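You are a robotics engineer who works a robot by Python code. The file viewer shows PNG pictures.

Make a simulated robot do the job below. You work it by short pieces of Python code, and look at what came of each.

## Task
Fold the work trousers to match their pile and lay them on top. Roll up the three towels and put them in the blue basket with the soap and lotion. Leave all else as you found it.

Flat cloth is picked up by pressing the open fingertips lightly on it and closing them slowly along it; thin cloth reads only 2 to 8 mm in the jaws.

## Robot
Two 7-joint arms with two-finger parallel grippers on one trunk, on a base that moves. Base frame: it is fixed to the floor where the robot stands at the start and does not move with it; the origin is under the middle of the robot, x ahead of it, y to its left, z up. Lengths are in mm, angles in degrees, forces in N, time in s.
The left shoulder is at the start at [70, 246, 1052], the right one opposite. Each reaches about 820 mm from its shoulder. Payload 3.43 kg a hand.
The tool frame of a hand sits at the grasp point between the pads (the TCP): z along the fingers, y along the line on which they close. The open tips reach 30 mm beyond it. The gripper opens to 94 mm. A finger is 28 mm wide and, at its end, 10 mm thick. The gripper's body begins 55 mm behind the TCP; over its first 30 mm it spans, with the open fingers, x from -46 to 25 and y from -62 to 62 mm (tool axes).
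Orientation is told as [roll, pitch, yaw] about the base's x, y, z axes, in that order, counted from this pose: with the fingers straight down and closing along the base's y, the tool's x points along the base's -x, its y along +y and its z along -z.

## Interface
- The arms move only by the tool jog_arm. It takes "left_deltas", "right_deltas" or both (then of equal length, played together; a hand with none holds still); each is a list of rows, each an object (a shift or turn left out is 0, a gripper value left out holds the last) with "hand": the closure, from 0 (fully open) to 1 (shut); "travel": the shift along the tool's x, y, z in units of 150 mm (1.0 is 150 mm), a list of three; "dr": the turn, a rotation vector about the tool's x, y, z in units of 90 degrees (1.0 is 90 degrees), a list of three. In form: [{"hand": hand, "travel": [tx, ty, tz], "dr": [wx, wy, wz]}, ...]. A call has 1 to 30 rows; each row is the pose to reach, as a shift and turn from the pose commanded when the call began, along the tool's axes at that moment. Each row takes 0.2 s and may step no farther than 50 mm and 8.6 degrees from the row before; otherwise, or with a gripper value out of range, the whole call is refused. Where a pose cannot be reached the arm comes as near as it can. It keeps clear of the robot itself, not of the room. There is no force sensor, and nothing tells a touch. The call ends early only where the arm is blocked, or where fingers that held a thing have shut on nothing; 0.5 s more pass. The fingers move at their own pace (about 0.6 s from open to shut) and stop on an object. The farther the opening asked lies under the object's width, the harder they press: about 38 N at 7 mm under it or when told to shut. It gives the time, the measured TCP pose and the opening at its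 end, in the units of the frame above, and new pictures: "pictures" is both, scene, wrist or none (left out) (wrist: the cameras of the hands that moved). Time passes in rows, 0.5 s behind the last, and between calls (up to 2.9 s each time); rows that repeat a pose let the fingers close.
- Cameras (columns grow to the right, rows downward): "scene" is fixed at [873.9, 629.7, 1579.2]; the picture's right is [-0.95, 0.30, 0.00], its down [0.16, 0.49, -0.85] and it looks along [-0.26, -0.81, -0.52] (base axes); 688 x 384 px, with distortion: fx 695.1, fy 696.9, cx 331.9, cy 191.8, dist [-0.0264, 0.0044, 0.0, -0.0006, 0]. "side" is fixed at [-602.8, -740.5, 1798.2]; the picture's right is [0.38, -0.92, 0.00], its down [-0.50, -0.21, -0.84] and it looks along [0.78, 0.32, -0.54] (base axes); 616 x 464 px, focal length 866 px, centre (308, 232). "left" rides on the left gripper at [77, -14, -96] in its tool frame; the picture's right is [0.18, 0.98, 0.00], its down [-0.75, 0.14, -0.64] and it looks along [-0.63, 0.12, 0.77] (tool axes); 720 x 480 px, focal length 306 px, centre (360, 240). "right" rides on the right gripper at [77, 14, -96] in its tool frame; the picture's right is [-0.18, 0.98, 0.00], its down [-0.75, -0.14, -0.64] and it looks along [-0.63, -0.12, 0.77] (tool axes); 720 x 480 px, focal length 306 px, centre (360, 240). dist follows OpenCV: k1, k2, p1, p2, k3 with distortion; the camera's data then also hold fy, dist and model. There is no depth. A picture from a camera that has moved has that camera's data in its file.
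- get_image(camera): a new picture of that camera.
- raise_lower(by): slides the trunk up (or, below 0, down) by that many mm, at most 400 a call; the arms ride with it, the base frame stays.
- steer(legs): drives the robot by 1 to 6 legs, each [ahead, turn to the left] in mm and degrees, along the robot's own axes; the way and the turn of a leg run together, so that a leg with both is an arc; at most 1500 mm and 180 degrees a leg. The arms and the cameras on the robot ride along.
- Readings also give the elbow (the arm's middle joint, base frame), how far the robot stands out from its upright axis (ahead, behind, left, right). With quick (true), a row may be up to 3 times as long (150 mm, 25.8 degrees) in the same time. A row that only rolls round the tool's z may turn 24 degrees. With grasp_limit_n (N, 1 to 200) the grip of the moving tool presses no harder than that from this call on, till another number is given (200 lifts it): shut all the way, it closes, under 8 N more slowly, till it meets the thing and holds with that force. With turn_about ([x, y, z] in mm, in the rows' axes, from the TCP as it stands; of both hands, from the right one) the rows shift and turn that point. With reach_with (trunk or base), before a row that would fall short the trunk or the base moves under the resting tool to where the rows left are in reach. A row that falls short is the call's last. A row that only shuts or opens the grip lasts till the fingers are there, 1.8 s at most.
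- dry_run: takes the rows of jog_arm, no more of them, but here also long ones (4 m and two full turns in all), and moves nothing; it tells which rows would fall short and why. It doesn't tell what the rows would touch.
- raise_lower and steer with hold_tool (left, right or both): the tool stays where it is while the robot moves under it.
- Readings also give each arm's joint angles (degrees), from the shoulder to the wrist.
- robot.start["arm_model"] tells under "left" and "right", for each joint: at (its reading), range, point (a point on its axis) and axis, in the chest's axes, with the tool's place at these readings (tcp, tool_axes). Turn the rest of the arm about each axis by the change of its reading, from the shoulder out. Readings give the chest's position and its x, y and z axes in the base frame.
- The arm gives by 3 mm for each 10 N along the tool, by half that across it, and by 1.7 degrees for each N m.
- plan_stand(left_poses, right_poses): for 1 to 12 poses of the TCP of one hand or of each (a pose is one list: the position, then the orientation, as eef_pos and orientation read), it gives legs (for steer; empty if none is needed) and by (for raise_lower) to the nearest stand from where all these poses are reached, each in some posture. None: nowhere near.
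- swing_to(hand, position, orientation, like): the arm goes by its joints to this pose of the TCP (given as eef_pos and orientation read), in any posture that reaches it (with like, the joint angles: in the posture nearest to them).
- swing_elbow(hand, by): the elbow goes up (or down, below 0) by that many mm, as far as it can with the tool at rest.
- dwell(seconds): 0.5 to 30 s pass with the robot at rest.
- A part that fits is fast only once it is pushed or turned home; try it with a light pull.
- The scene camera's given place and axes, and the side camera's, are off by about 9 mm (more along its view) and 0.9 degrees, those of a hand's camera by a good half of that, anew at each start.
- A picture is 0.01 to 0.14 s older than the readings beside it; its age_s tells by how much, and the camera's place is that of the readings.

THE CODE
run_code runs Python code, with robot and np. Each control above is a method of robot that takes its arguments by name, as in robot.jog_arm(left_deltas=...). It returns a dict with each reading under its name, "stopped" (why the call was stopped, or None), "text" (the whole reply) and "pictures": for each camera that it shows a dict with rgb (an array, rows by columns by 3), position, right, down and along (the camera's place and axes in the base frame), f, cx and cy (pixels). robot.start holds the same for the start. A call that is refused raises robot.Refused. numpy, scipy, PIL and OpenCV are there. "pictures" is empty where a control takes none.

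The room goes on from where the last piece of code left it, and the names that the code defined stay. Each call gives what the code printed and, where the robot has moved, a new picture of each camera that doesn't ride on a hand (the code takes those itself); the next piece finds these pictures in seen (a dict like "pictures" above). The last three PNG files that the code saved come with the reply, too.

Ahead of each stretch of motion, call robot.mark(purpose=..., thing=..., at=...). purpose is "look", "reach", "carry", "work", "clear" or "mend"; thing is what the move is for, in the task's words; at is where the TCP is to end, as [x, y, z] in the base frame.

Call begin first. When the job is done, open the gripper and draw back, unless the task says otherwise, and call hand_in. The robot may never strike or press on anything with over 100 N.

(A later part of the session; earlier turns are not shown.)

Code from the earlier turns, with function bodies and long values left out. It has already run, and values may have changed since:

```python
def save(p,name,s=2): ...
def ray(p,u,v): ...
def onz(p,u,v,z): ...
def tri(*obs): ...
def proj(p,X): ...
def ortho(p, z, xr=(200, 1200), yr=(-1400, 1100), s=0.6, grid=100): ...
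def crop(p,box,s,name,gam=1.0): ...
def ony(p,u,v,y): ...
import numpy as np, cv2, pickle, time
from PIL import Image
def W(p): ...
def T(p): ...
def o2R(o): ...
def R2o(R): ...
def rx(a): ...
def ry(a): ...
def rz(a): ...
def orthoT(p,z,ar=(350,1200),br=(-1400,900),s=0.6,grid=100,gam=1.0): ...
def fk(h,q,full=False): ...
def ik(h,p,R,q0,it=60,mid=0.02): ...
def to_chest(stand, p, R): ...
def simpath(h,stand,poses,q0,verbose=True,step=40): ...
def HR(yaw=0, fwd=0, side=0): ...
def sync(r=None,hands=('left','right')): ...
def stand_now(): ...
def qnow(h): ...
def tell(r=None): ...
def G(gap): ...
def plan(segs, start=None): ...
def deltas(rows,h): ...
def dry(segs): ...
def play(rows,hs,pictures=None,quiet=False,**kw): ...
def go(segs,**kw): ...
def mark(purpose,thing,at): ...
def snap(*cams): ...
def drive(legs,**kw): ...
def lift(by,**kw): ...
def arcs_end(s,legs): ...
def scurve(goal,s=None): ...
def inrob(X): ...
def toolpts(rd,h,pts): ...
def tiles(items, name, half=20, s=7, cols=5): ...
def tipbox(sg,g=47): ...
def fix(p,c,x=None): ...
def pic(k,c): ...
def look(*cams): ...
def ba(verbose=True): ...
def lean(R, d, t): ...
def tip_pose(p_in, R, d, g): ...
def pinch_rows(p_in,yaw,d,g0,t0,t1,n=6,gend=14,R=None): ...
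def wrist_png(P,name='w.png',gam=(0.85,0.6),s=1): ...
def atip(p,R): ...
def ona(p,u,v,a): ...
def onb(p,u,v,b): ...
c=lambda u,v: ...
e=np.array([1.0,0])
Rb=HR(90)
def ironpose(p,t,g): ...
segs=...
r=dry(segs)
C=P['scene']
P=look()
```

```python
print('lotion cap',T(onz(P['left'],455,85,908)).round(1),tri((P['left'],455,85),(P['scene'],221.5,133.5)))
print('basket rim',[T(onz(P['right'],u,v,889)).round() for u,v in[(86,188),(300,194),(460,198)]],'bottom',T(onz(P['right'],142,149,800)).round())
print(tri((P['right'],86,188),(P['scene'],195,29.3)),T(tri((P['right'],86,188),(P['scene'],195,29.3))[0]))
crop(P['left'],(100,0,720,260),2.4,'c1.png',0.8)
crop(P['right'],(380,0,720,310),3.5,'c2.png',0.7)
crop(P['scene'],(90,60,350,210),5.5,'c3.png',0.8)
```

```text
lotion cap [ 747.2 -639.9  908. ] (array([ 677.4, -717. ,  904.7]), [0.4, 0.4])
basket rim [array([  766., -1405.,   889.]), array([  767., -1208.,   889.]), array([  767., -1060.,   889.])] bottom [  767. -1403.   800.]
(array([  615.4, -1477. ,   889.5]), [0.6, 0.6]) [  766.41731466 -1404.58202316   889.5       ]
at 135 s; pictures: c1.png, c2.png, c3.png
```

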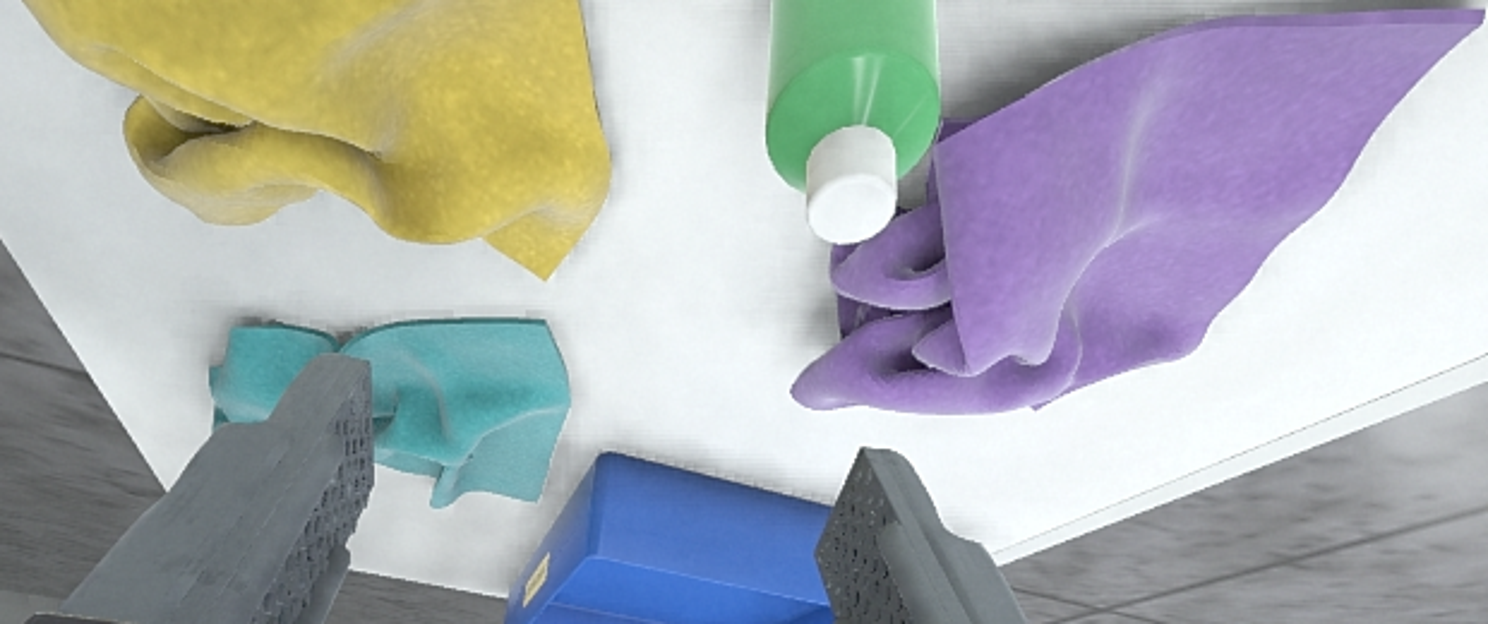

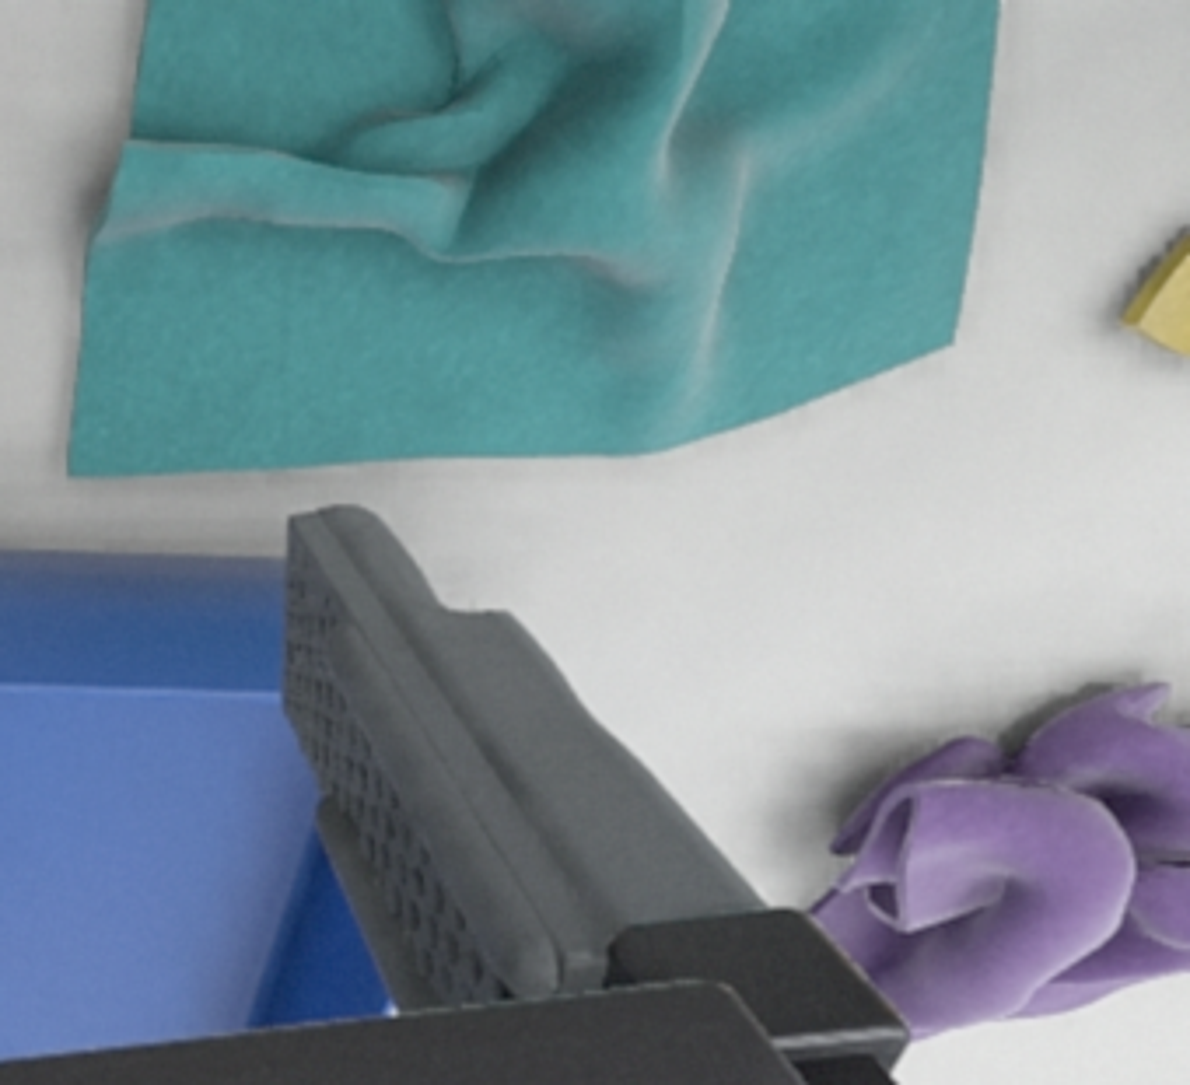

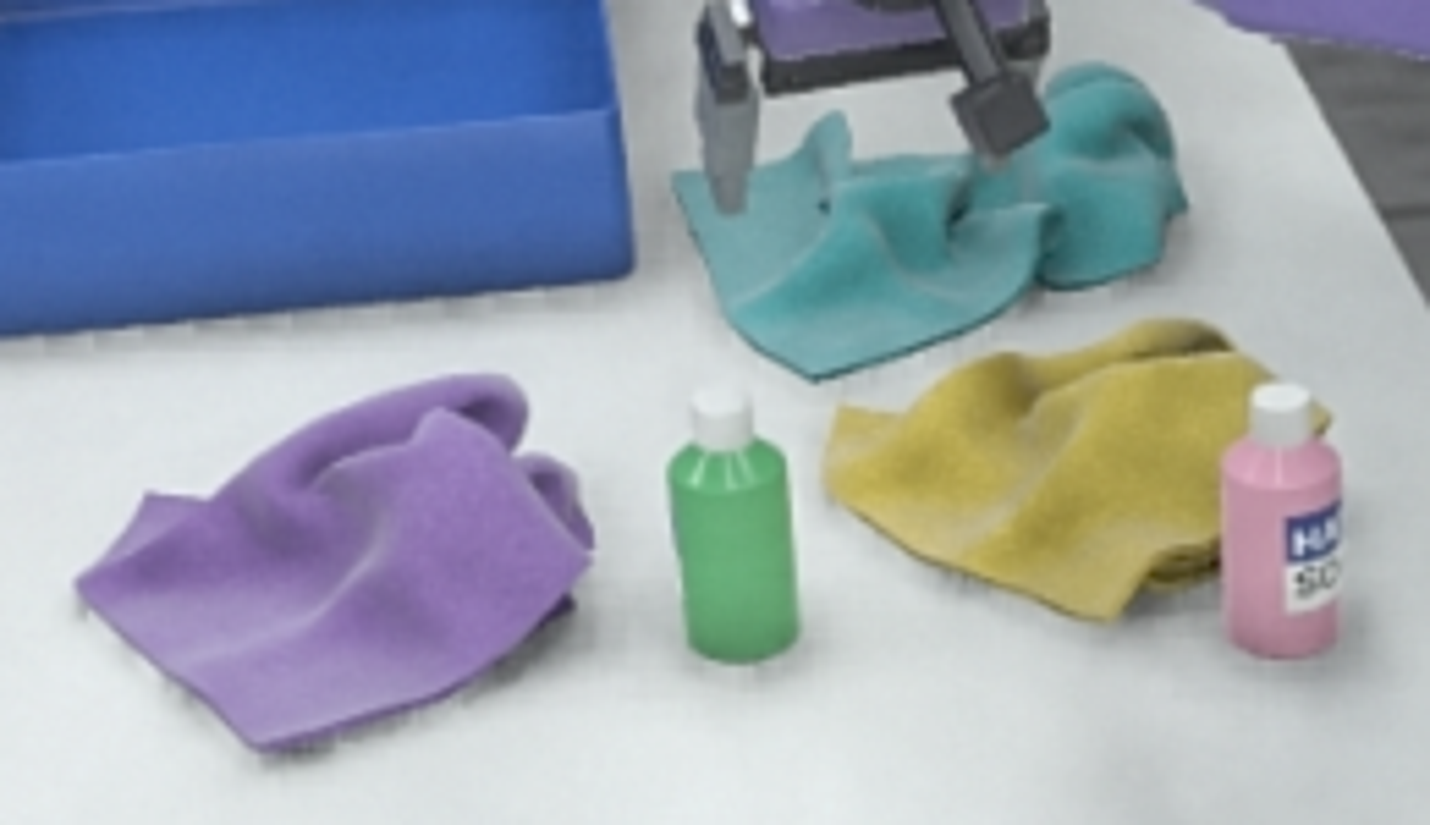

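```python
mark('reach','lotion',(747.5,-640,868))
segs=[dict(right=((747.5,-640,975),HR(90),72),left=((640,-330,1040),HR(0),70))]
allp=segs+[dict(right=((747.5,-640,868),None,None)),dict(right=((750,-660,985),None,None)),dict(right=((828,-1350,985),HR(80),None)),dict(right=((828,-1350,871),None,None))]
r=dry(allp);assert 'every row' in r['text']
go(segs);P=look();wrist_png(P)
print('cap',T(onz(P['right'],*[float(x) for x in proj(P['right'],W((747.5,-640,908)))],908)),proj(P['right'],W((747.5,-640,908))))
```

```text
every row is in reach
t 137.8 stopped None stand [ 2.9600e+02 -7.2260e+02  1.0000e+00  1.1827e+03]
  left [ 642.1 -329.8 1039.3] err [ 2.1  0.2 -0.7] 0.2 z [-0.  0. -1.] y [0. 1. 0.] gap 69.8 q [113, 98, 77, 130, -43, -124, 75] el [ 345. -185. 1171.]
  right [ 749.9 -639.3  974. ] err [ 2.4  0.7 -1. ] 0.1 z [-0. -0. -1.] y [-1. -0.  0.] gap 71.8 q [83, 6, 94, 85, -60, -114, 27] el [ 659. -962. 1150.]
cap [ 747.5 -640.   908. ] (array(367.89719976), np.float64(156.7565876953136))
at 138 s; pictures: scene, side, w.png
```

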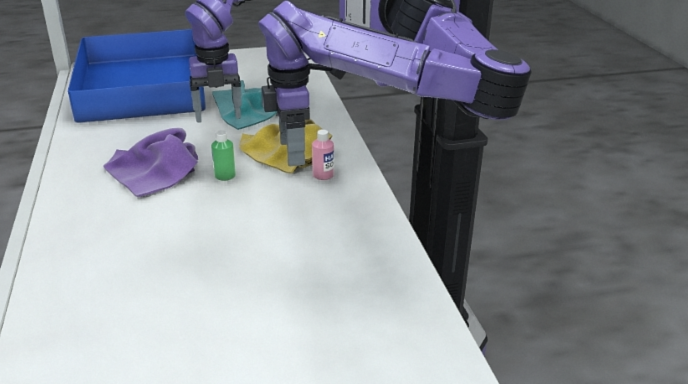

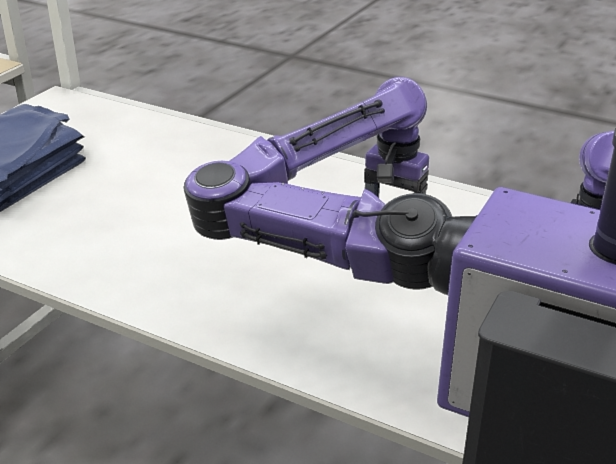

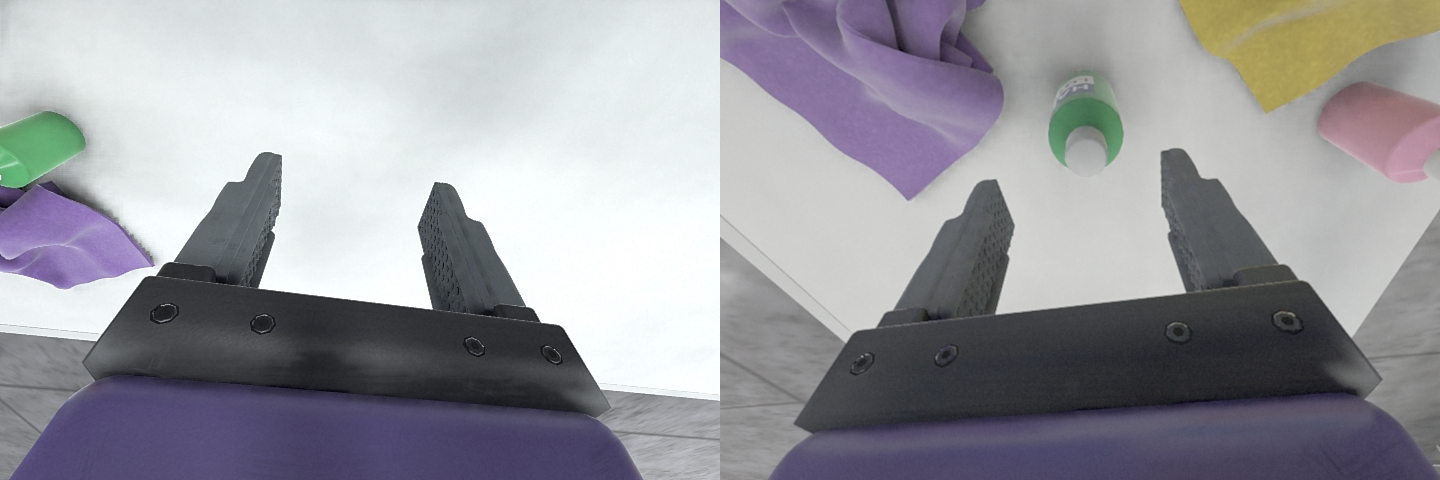

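```python
sync()
r=go([dict(right=((748,-640,868),HR(90),70),v=40),dict(right=(None,None,0),n=4)],grasp_limit_n=12)
assert 40<r['right_finger_gap']<56
mark('carry','lotion into the blue basket',(828,-1350,871))
r=go([dict(right=((748,-645,935),None,None),v=35),dict(right=((750,-720,985),HR(88),None)),dict(right=((822,-1300,985),HR(82),None)),dict(right=((828,-1345,960),HR(82),None),v=30)])
P=look('right','scene');wrist_png(P)
Image.fromarray(orthoT(P['right'],889,ar=(700,950),br=(-1450,-1200),s=3,gam=.6,grid=25)).save('o1.png')
```

```text
t 140.9 stopped None stand [ 2.9580e+02 -7.2280e+02  1.0000e+00  1.1823e+03]
  left [ 641.9 -330.1 1039.4] err [-0.2 -0.3  0.1] 0.1 z [-0.  0. -1.] y [0. 1. 0.] gap 69.8 q [113, 98, 77, 130, -43, -124, 75] el [ 345. -185. 1171.]
  right [ 747.9 -640.6  868.2] err [-0.1 -0.6  0.2] 0.3 z [-0.01 -0.   -1.  ] y [-1.    0.    0.01] gap 47.0 q [72, 5, 90, 80, -75, -104, 20] el [ 647. -959. 1092.]
t 145.5 stopped None stand [ 2.9590e+02 -7.2330e+02  1.0000e+00  1.1823e+03]
  left [ 642.2 -330.5 1039.6] err [ 0.1 -0.7  0.3] 0.1 z [-0.  0. -1.] y [0. 1. 0.] gap 69.8 q [113, 98, 77, 130, -43, -124, 75] el [ 345. -185. 1171.]
  right [  827.1 -1345.9   959.3] err [-0.9 -0.9 -0.7] 0.3 z [-0.01  0.   -1.  ] y [-0.99  0.14  0.01] gap 47.0 q [75, 66, 108, 48, -63, -110, -64] el [  518. -1218.  1155.]
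at 146 s; pictures: scene, side, w.png, o1.png
```

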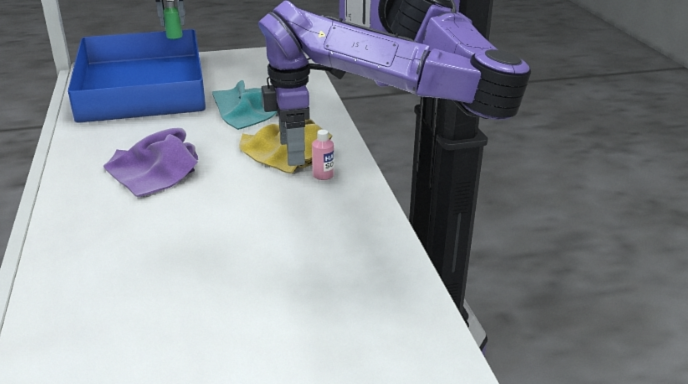

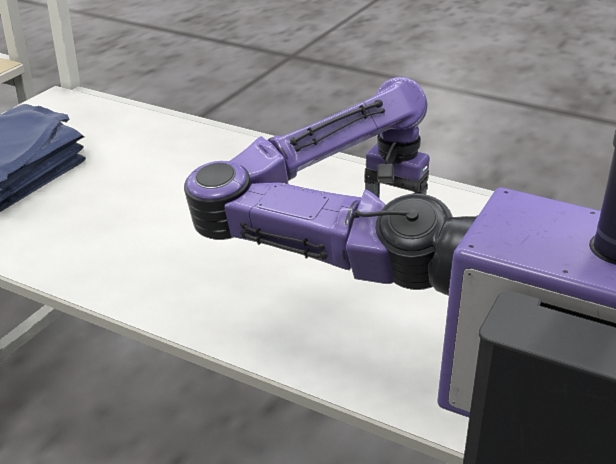

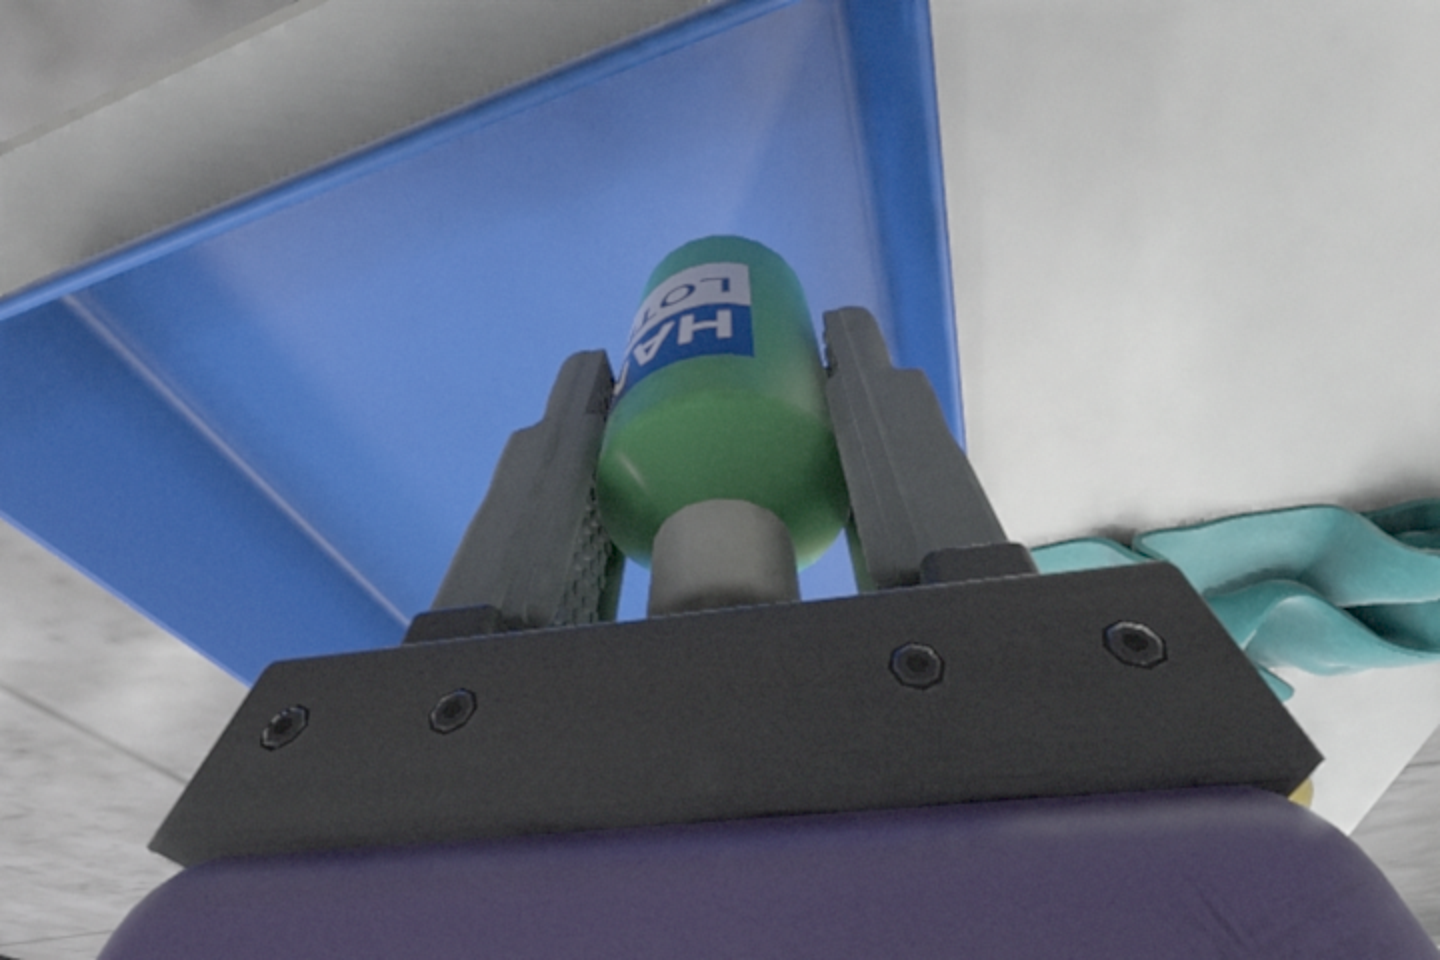

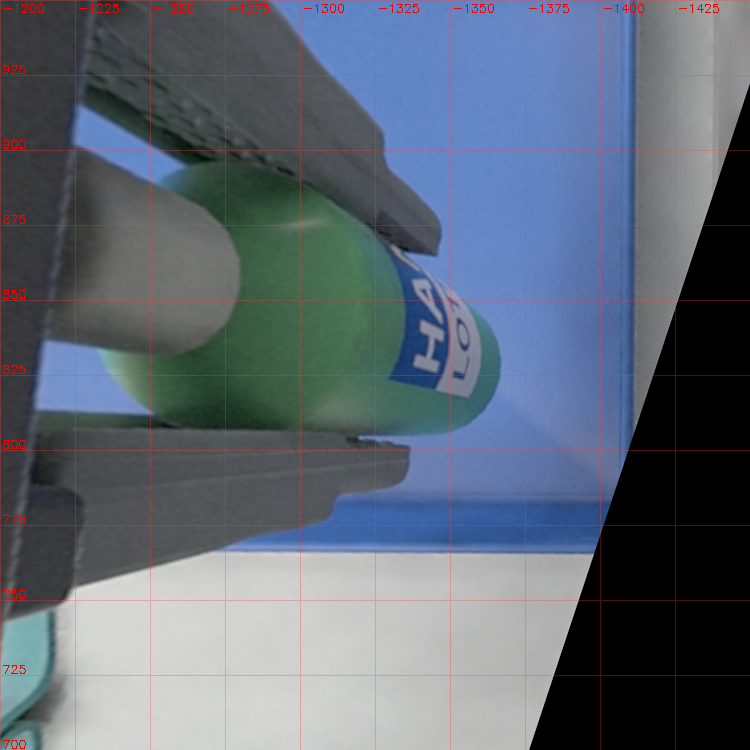

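```python
r=go([dict(right=((831,-1355,890),HR(82),None),v=35),dict(right=((831,-1355,870.5),None,None),v=8)])
mark('clear','lotion',(831,-1355,965))
go([dict(right=(None,None,63),n=2),dict(right=((830,-1352,965),None,63),v=40)],quiet=True)
mark('reach','hand soap',(533,-592,868))
segs=[dict(right=((700,-950,1010),HR(85),70)),dict(right=((580,-680,1000),HR(90),72)),dict(right=((534,-592,965),HR(90),72),v=40)]
r=dry(segs+[dict(right=((533,-592,868),None,None))]);assert 'every row' in r['text']
go(segs[:1]);Pt=look('right','scene');
go(segs[1:]);P=look('right','scene');
Image.fromarray(np.hstack([Pt['right']['rgb'],P['right']['rgb']])).save('w.png');print(proj(P['right'],W((533.2,-591.8,908))))
```

```text
t 147.2 stopped None stand [ 2.9520e+02 -7.2250e+02  1.0000e+00  1.1824e+03]
  left [ 641.6 -329.7 1039.5] err [-0.5  0.   0.2] 0.1 z [-0.  0. -1.] y [0. 1. 0.] gap 69.8 q [113, 98, 77, 130, -43, -124, 75] el [ 345. -185. 1171.]
  right [  830.6 -1355.8   872.7] err [-0.4 -0.8  2.2] 0.1 z [-0. -0. -1.] y [-0.99  0.14  0.  ] gap 47.0 q [67, 58, 110, 34, -68, -96, -77] el [  543. -1194.  1122.]
every row is in reach
t 151.7 stopped None stand [ 2.9580e+02 -7.2300e+02  1.0000e+00  1.1817e+03]
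  left [ 641.9 -330.2 1039.5] err [-0.2 -0.4  0.2] 0.1 z [-0.  0. -1.] y [0. 1. 0.] gap 69.8 q [113, 98, 77, 130, -42, -125, 75] el [ 346. -185. 1170.]
  right [ 699.4 -950.1 1010.4] err [-0.6 -0.1  0.4] 0.2 z [-0. -0. -1.] y [-1.    0.09  0.  ] gap 69.0 q [79, 68, 105, 128, -50, -119, 16] el [  509. -1224.  1164.]
t 154.3 stopped None stand [ 2.9590e+02 -7.2300e+02  1.0000e+00  1.1826e+03]
  left [ 642.  -330.1 1039.4] err [-0.1 -0.3  0.1] 0.1 z [-0.  0. -1.] y [0. 1. 0.] gap 69.8 q [115, 99, 76, 130, -43, -125, 75] el [ 346. -185. 1170.]
  right [ 533.4 -592.2  965.3] err [-0.6 -0.2  0.3] 0.4 z [ 0.   -0.01 -1.  ] y [-1.  0. -0.] gap 72.0 q [84, -6, 88, 109, -60, -111, 62] el [ 652. -905. 1152.]
(array(364.54406219), np.float64(166.87988724668293))
at 154 s; pictures: scene, side, w.png
```

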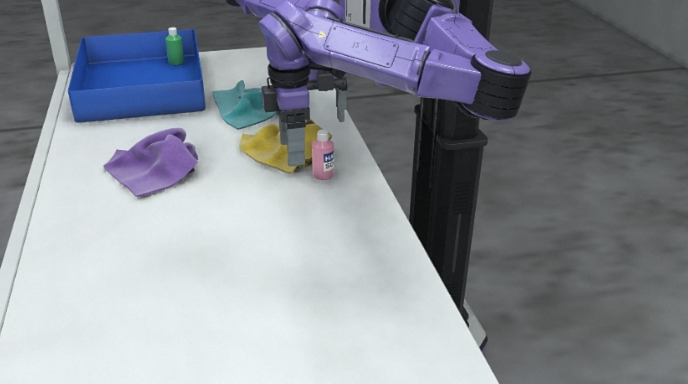

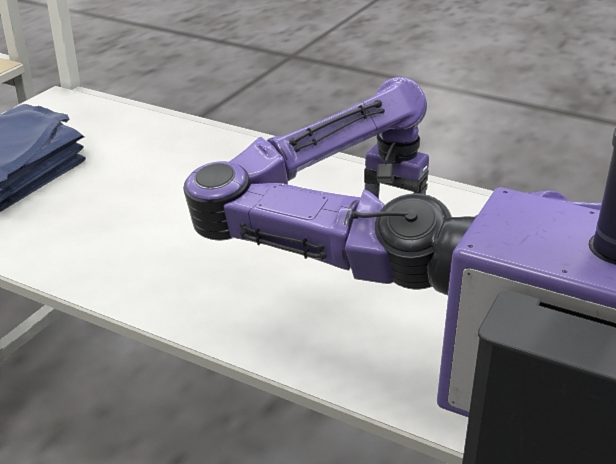

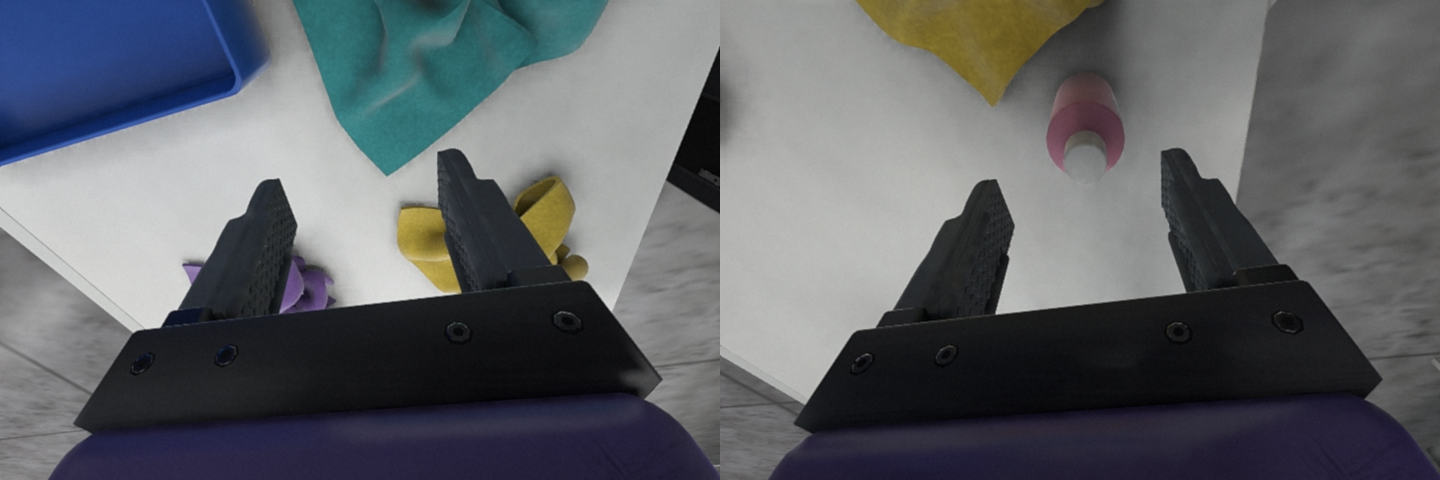

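```python
r=go([dict(right=((533.7,-591.8,868),HR(90),70),v=40),dict(right=(None,None,0),n=4)],grasp_limit_n=12)
assert 40<r['right_finger_gap']<56
mark('carry','hand soap into the blue basket',(831,-1295,872))
go([dict(right=((536,-596,940),None,None),v=36),dict(right=((570,-680,990),HR(88),None)),
    dict(right=((822,-1262,990),HR(84),None),left=((610,-600,1010),HR(-80),70)),dict(right=((831,-1293,960),HR(84),None),v=25),
    dict(right=((831,-1293,890),None,None),v=35),dict(right=((831,-1293,872),None,None),v=8)])
mark('clear','hand soap',(831,-1290,965))
go([dict(right=(None,None,63),n=2),dict(right=((830,-1290,965),None,63),v=40)],quiet=True)
mark('reach','yellow towel: two corners',(680,-830,1000))
go([dict(right=((670,-880,1020),HR(95),70))],grasp_limit_n=200)
P=look();wrist_png(P)
Image.fromarray(np.hstack([orthoT(P[c],810,ar=(440,800),br=(-900,-540),s=2,gam=g,grid=50) for c,g in(('left',.8),('right',.6))])).save('o1.png')
```

```text
t 157.4 stopped None stand [ 2.9580e+02 -7.2280e+02  1.0000e+00  1.1818e+03]
  left [ 641.9 -330.1 1039.4] err [-0.2 -0.3  0.1] 0.1 z [-0.  0. -1.] y [0. 1. 0.] gap 69.8 q [115, 99, 76, 130, -42, -125, 75] el [ 346. -185. 1169.]
  right [ 533.5 -592.1  868.2] err [-0.2 -0.3  0.2] 0.2 z [-0. -0. -1.] y [-1.  0.  0.] gap 47.0 q [72, -5, 79, 105, -77, -104, 56] el [ 640. -909. 1090.]
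t 163.6 stopped None stand [ 2.9570e+02 -7.2320e+02  1.0000e+00  1.1815e+03]
  left [ 610.5 -600.5 1010. ] err [ 0.5 -0.5  0. ] 0.3 z [-0. -0. -1.] y [ 0.98  0.18 -0.  ] gap 69.8 q [106, 50, 79, 139, -51, -100, 37] el [ 560. -270. 1235.]
  right [  831.2 -1293.4   872.8] err [ 0.2 -0.4  0.8] 0.2 z [-0. -0. -1.] y [-0.99  0.11  0.  ] gap 47.0 q [65, 65, 107, 57, -67, -95, -63] el [  511. -1217.  1128.]
t 168.2 stopped None stand [ 2.9580e+02 -7.2330e+02  1.0000e+00  1.1832e+03]
  left [ 610.5 -600.7 1010. ] err [ 0.5 -0.7  0. ] 0.3 z [-0. -0. -1.] y [ 0.98  0.18 -0.  ] gap 69.8 q [106, 50, 79, 139, -51, -100, 37] el [ 560. -270. 1236.]
  right [ 669.9 -881.2 1020. ] err [-0.1 -1.2  0. ] 0.1 z [ 0.  0. -1.] y [-1.   -0.09 -0.  ] gap 69.0 q [83, 57, 102, 132, -48, -120, 21] el [  554. -1193.  1167.]
at 168 s; pictures: scene, side, w.png, o1.png
```

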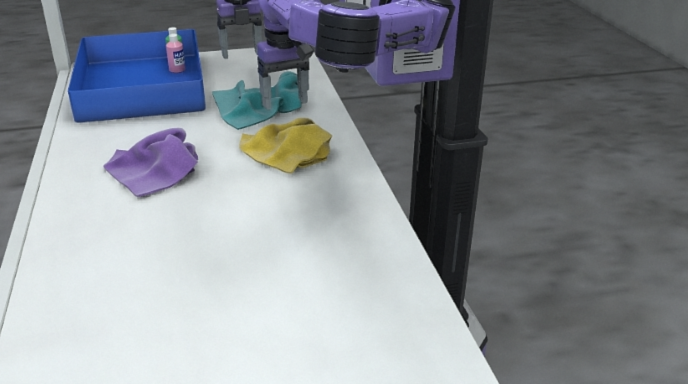

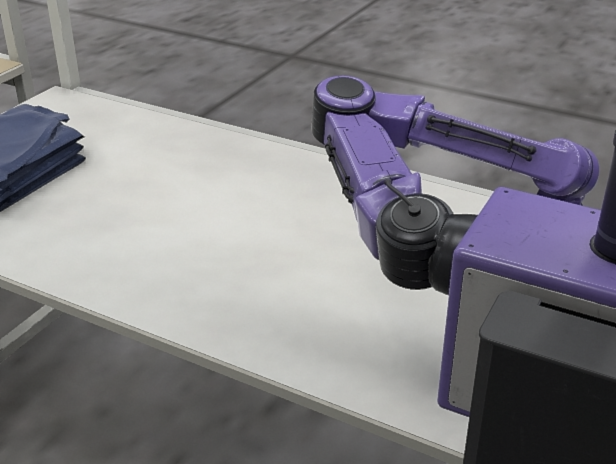

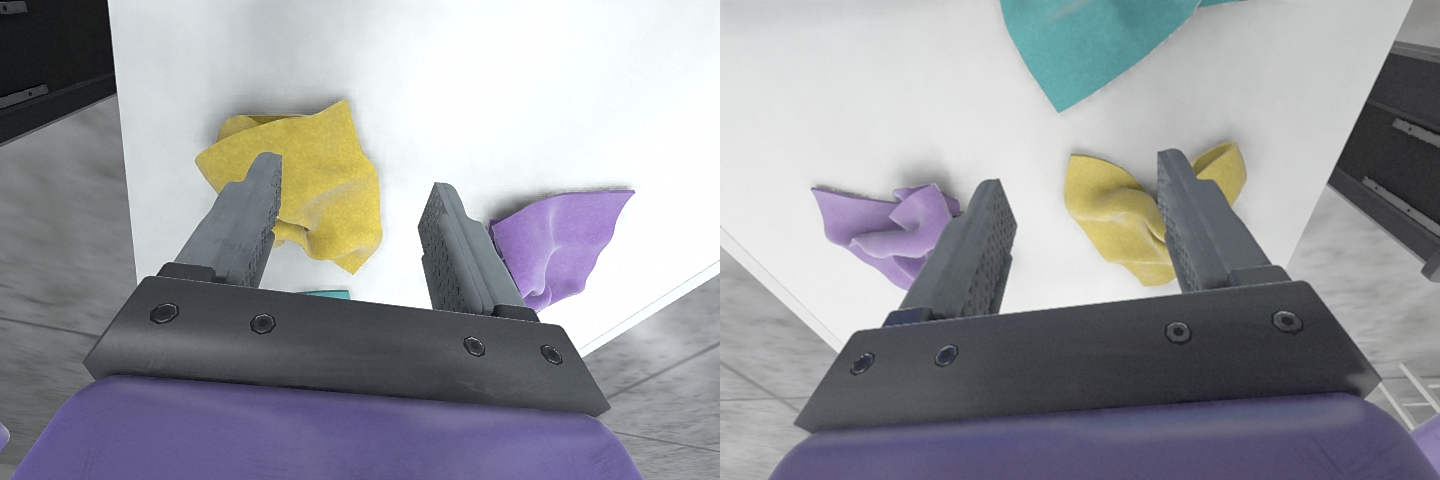

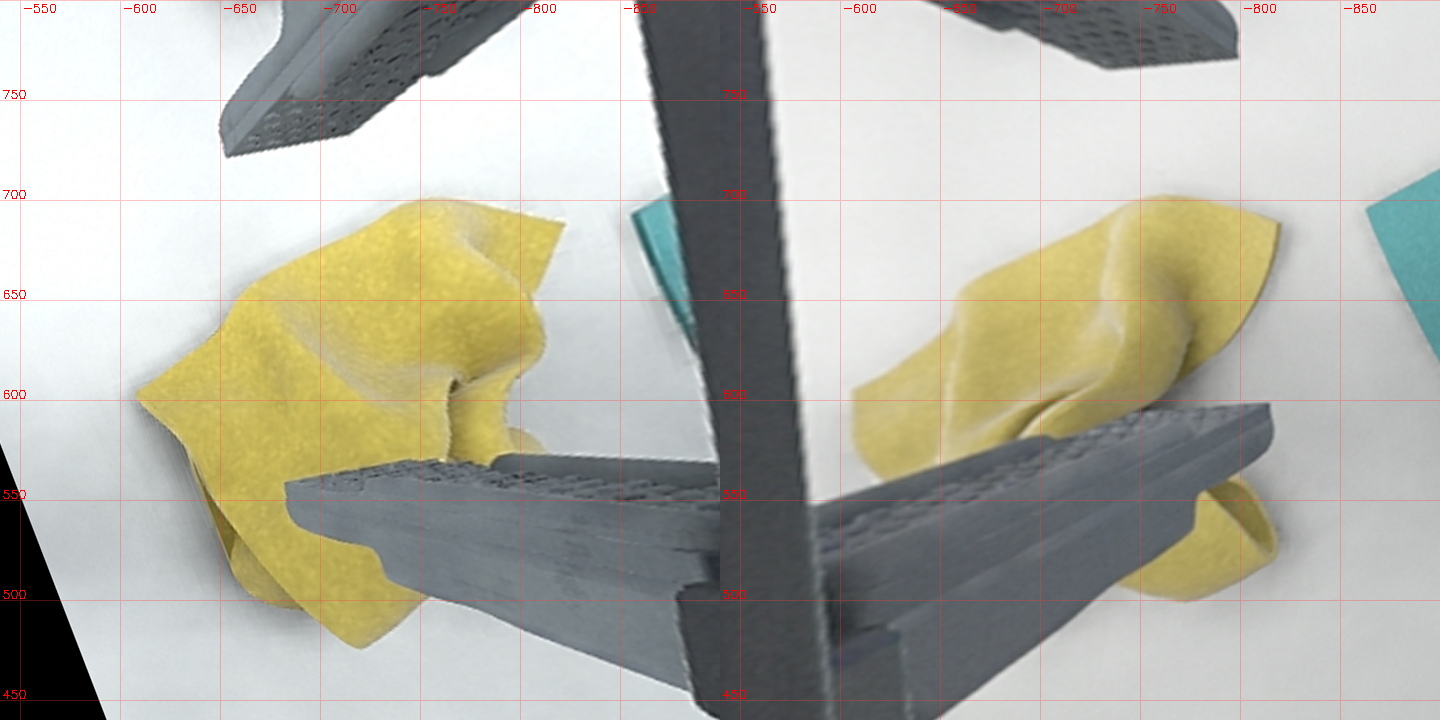

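```python
print('A',T(tri((P['left'],346,99.5),(P['scene'],292,173))[0]).round(),'B',T(tri((P['left'],354,275),(P['right'],351,154))[0]).round())
def corner_pinch(corner,along,hand,inset=21,gather=36,g0=42,z=799.5,t=(3,6),n=4):
    # corner (a,b); along = direction of the held edge away from this corner; hand 'left'/'right' has its camera outward
    al=np.array(along,float);al/=np.linalg.norm(al)
    yaw=np.degrees(np.arctan2(al[1],al[0]))
    d=np.array([-al[1],al[0]]) if hand=='left' else np.array([al[1],-al[0]])
    pin=np.r_[np.array(corner,float)+al*inset-d*gather,z]
    return pinch_rows(pin,yaw,d,g0,t[0],t[1],n=n),d,yaw
pl,dl,yl=corner_pinch((603.5,-607),(0.63,-0.78),'left');pq,dq,yq=corner_pinch((688,-820),(0.17,0.985),'right')
print(dl,yl,dq,yq,pl[0][0],pq[0][0])
segs=[dict(left=(pl[0][0]+[0,0,62],pl[0][1],42),right=(pq[0][0]+[0,0,62],pq[0][1],42),v=40)]
r=dry(segs+[dict(left=pl[0],right=pq[0])]);assert 'every row' in r['text']
go(segs);P=look();wrist_png(P)
Image.fromarray(np.hstack([orthoT(P['left'],807,ar=(520,720),br=(-750,-550),s=3.5,gam=.8,grid=25),orthoT(P['right'],807,ar=(580,780),br=(-880,-680),s=3.5,gam=.6,grid=25)])).save('o1.png')
```

```text
A [ 602. -609.  806.] B [ 689. -821.  811.]
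[0.77794118 0.62833711] -51.0724564072077 [ 0.98543122 -0.17007442] 80.20785375708253 [ 606.22500144 -631.79336609  828.35983096] [ 678.30893867 -797.01696354  828.35983096]
every row is in reach
t 169.6 stopped None stand [ 2.9550e+02 -7.2320e+02  1.0000e+00  1.1823e+03]
  left [ 606.5 -632.2  890.7] err [ 0.3 -0.4  0.3] 0.0 z [-0.04 -0.03 -1.  ] y [ 0.78  0.63 -0.05] gap 41.8 q [92, 40, 68, 132, -76, -86, 65] el [ 597. -305. 1179.]
  right [ 678.2 -797.5  891. ] err [-0.1 -0.5  0.6] 0.4 z [-0.06  0.01 -1.  ] y [-0.98  0.16  0.06] gap 41.9 q [69, 39, 93, 118, -71, -108, 34] el [  602. -1122.  1097.]
at 170 s; pictures: scene, side, w.png, o1.png
```

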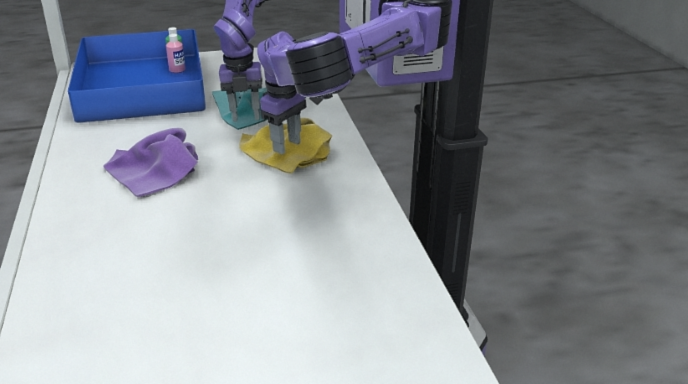

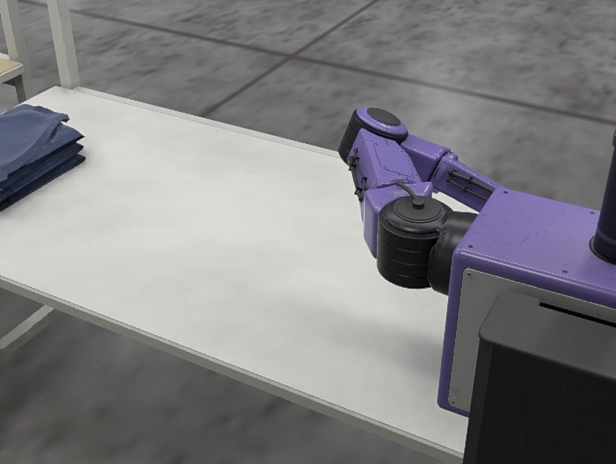

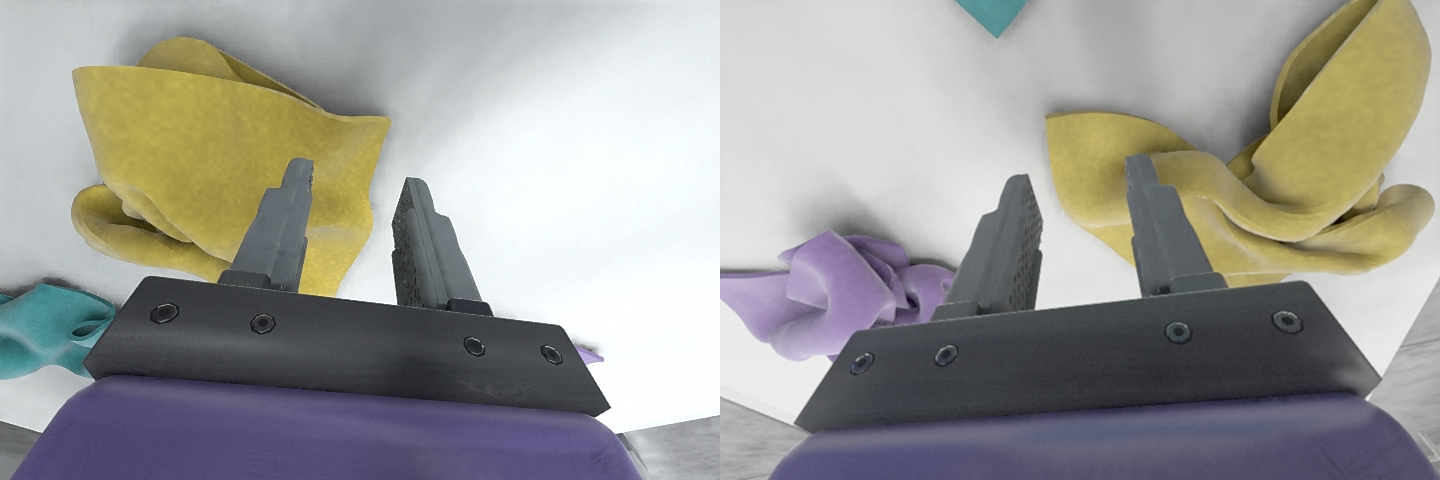

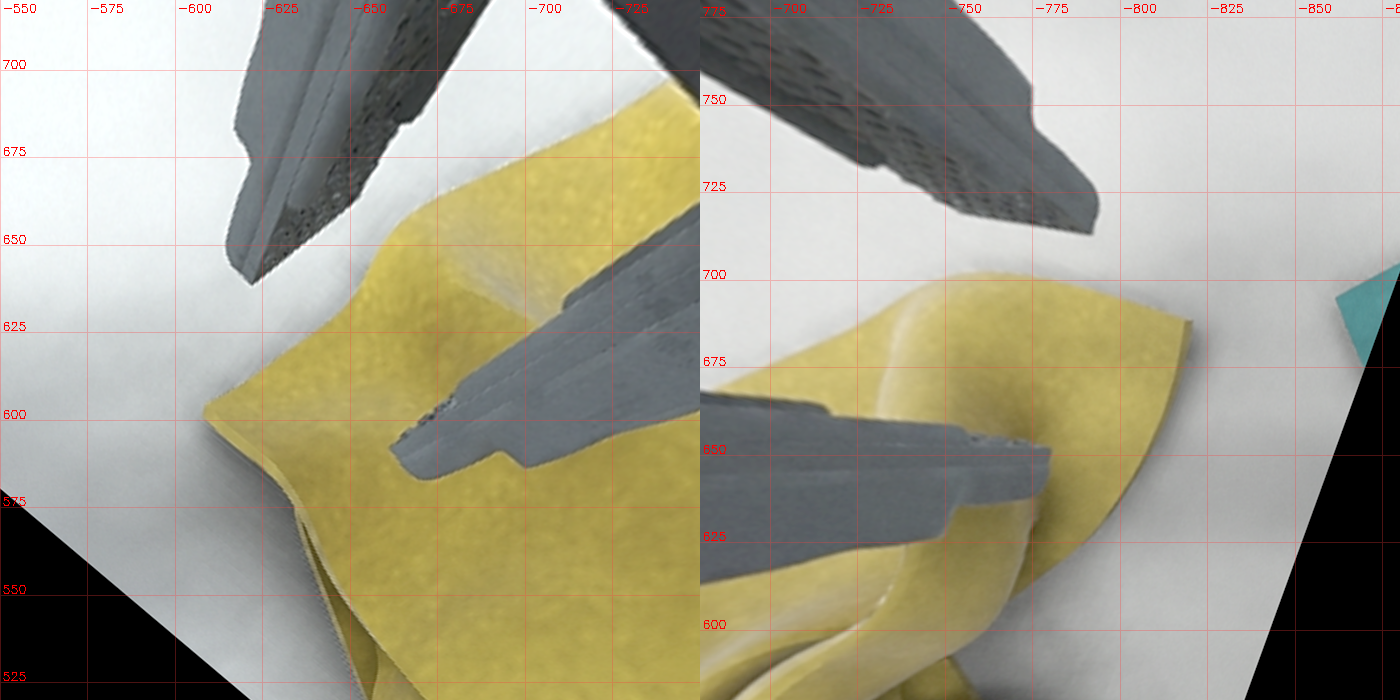

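```python
pl,dl,yl=corner_pinch((602.5,-608),(0.62,-0.78),'left',inset=20,gather=33,g0=39);pq,dq,yq=corner_pinch((688,-820),(0.22,0.975),'right',inset=19,gather=34,g0=40)
r=go([dict(left=(pl[0][0]+[0,0,14],pl[0][1],pl[0][2]),right=(pq[0][0]+[0,0,14],pq[0][1],pq[0][2]),v=25),dict(left=pl[0],right=pq[0],v=7)])
mark('work','yellow towel: lift and spread it',(620,-620,930))
go([dict(left=a,right=b) for a,b in zip(pl[1:],pq[1:])]+[dict(left=(None,None,0),right=(None,None,0),n=2),
  dict(left=(pl[-1][0]+[0,0,25],None,0),right=(pq[-1][0]+[0,0,25],None,0),v=13),
  dict(left=((620,-625,930),HR(-65),0),right=((665,-815,930),HR(90),0),v=30)])
P=look();wrist_png(P);crop(P['scene'],(180,20,420,220),5,'c1.png',0.8)
```

```text
t 170.9 stopped None stand [ 2.9420e+02 -7.2290e+02  1.0000e+00  1.1826e+03]
  left [ 606.  -632.   835.2] err [ 0.4 -0.9  6.8] 0.6 z [-0.05 -0.04 -1.  ] y [ 0.78  0.62 -0.06] gap 38.6 q [84, 38, 65, 127, -86, -81, 63] el [ 599. -312. 1146.]
  right [ 679.  -798.9  832.1] err [-1.  -0.2  3.7] 0.3 z [-0.05  0.01 -1.  ] y [-0.97  0.22  0.06] gap 38.7 q [62, 38, 91, 113, -82, -102, 31] el [  591. -1118.  1068.]
t 174.0 stopped None stand [ 2.9610e+02 -7.2310e+02  1.0000e+00  1.1822e+03]
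  left [ 620.7 -625.2  931. ] err [ 0.7 -0.2  1. ] 0.4 z [-0.   -0.01 -1.  ] y [ 0.91  0.42 -0.01] gap 4.2 q [98, 42, 71, 133, -68, -90, 52] el [ 593. -300. 1204.]
  right [ 665.1 -815.8  930.5] err [ 0.1 -0.8  0.5] 0.2 z [-0.  0. -1.] y [-1.  0.  0.] gap 4.0 q [73, 44, 95, 126, -67, -112, 29] el [  593. -1144.  1118.]
at 174 s; pictures: scene, side, w.png, c1.png
```

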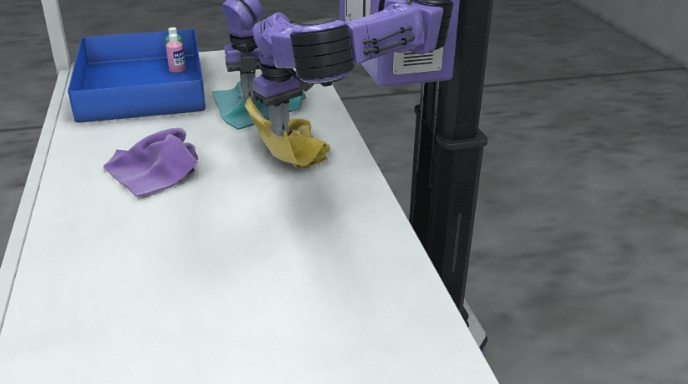

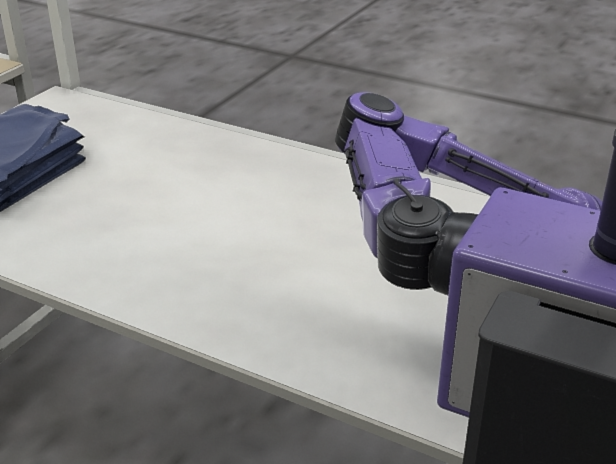

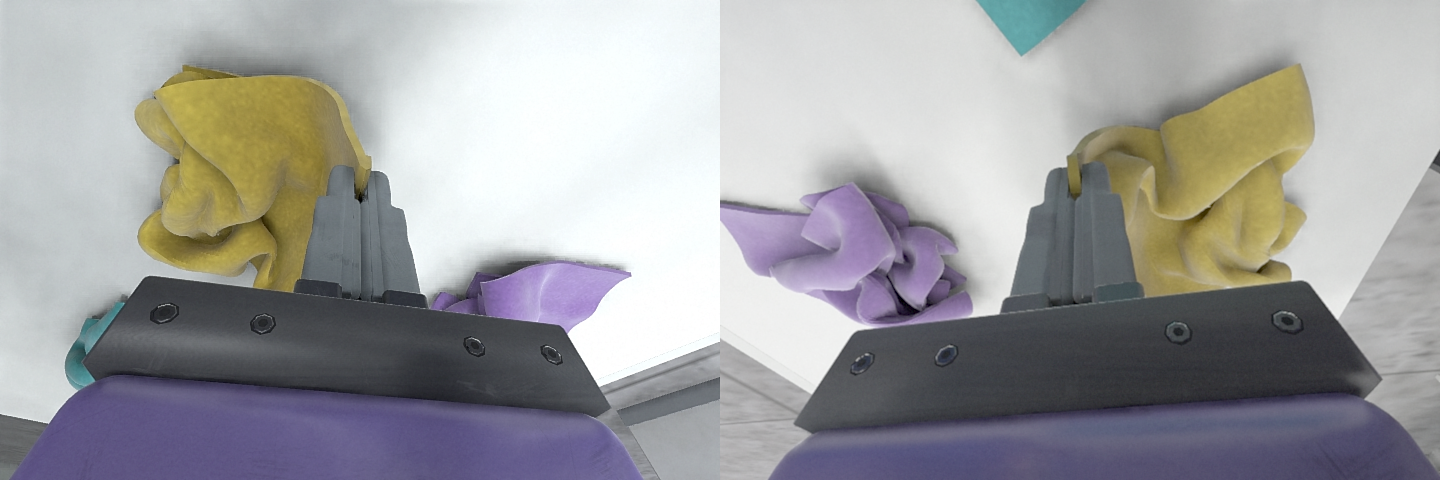

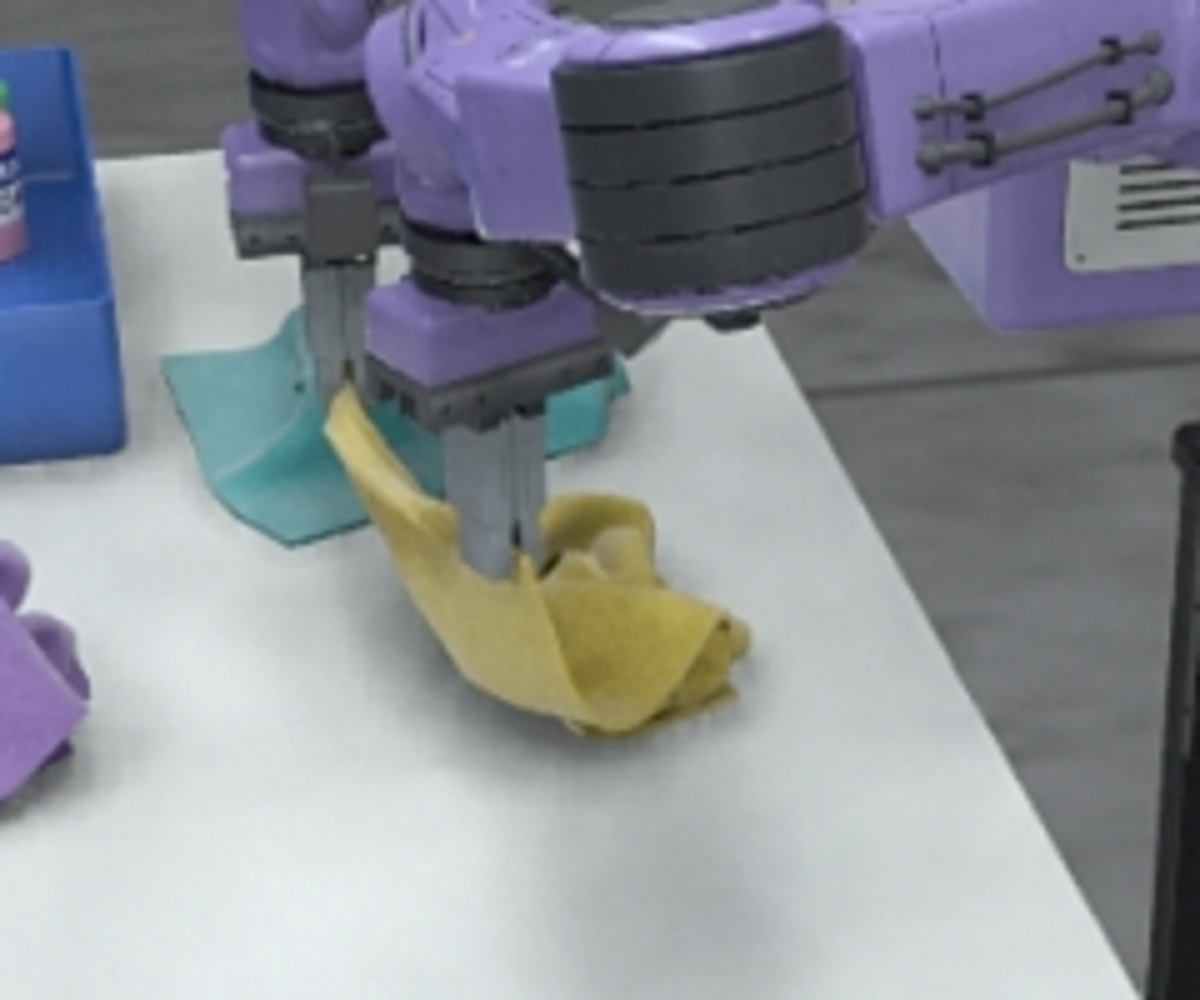

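```python
e=np.array([-1.0,0])
def both(D,z,half,t=0,gap=None,off=0,st=None,tip=True,yawin=0):
    # both hands side by side, D ahead of the stand; t>0 leans the bodies away from the robot; position is that of the fingertips
    st=st or WS;Q=rz(st[2]);o=np.array([st[0],st[1],0]);out={}
    for h,s in(('left',1),('right',-1)):
        R=Q@lean(HR(-s*(90-yawin)),(1,0),t);p=o+Q@np.array([D,off+s*half,z])
        out[h]=(p-30*R[:,2] if tip else p,R,gap)
    return out
WS=(296,-723,0)
segs=[dict(both(335,1050,103,-10,0),v=40),dict(both(340,1200,108,-22,0),v=40),dict(both(360,1330,110,-35,0),v=40)]
r=dry(segs);assert 'every row' in r['text']
mark('work','yellow towel: lift and spread it',(640,-723,1355))
go(segs);P=look();wrist_png(P);crop(P['scene'],(150,0,420,230),4,'c1.png',0.8)
```

```text
every row is in reach
t 177.0 stopped None stand [ 2.9590e+02 -7.2290e+02  1.0000e+00  1.1822e+03]
  left [ 637.  -614.7 1355.5] err [-1.8 -1.7  0.9] 0.7 z [ 0.57 -0.01 -0.82] y [0.82 0.   0.57] gap 4.2 q [146, 41, 98, 113, -20, -128, 31] el [ 489. -306. 1381.]
  right [ 637.4 -831.4 1355. ] err [-1.4  1.6  0.4] 0.5 z [ 0.57  0.01 -0.82] y [-0.82 -0.   -0.57] gap 3.8 q [136, 41, 109, 115, -15, -142, 45] el [  531. -1133.  1360.]
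at 177 s; pictures: scene, side, w.png, c1.png
```

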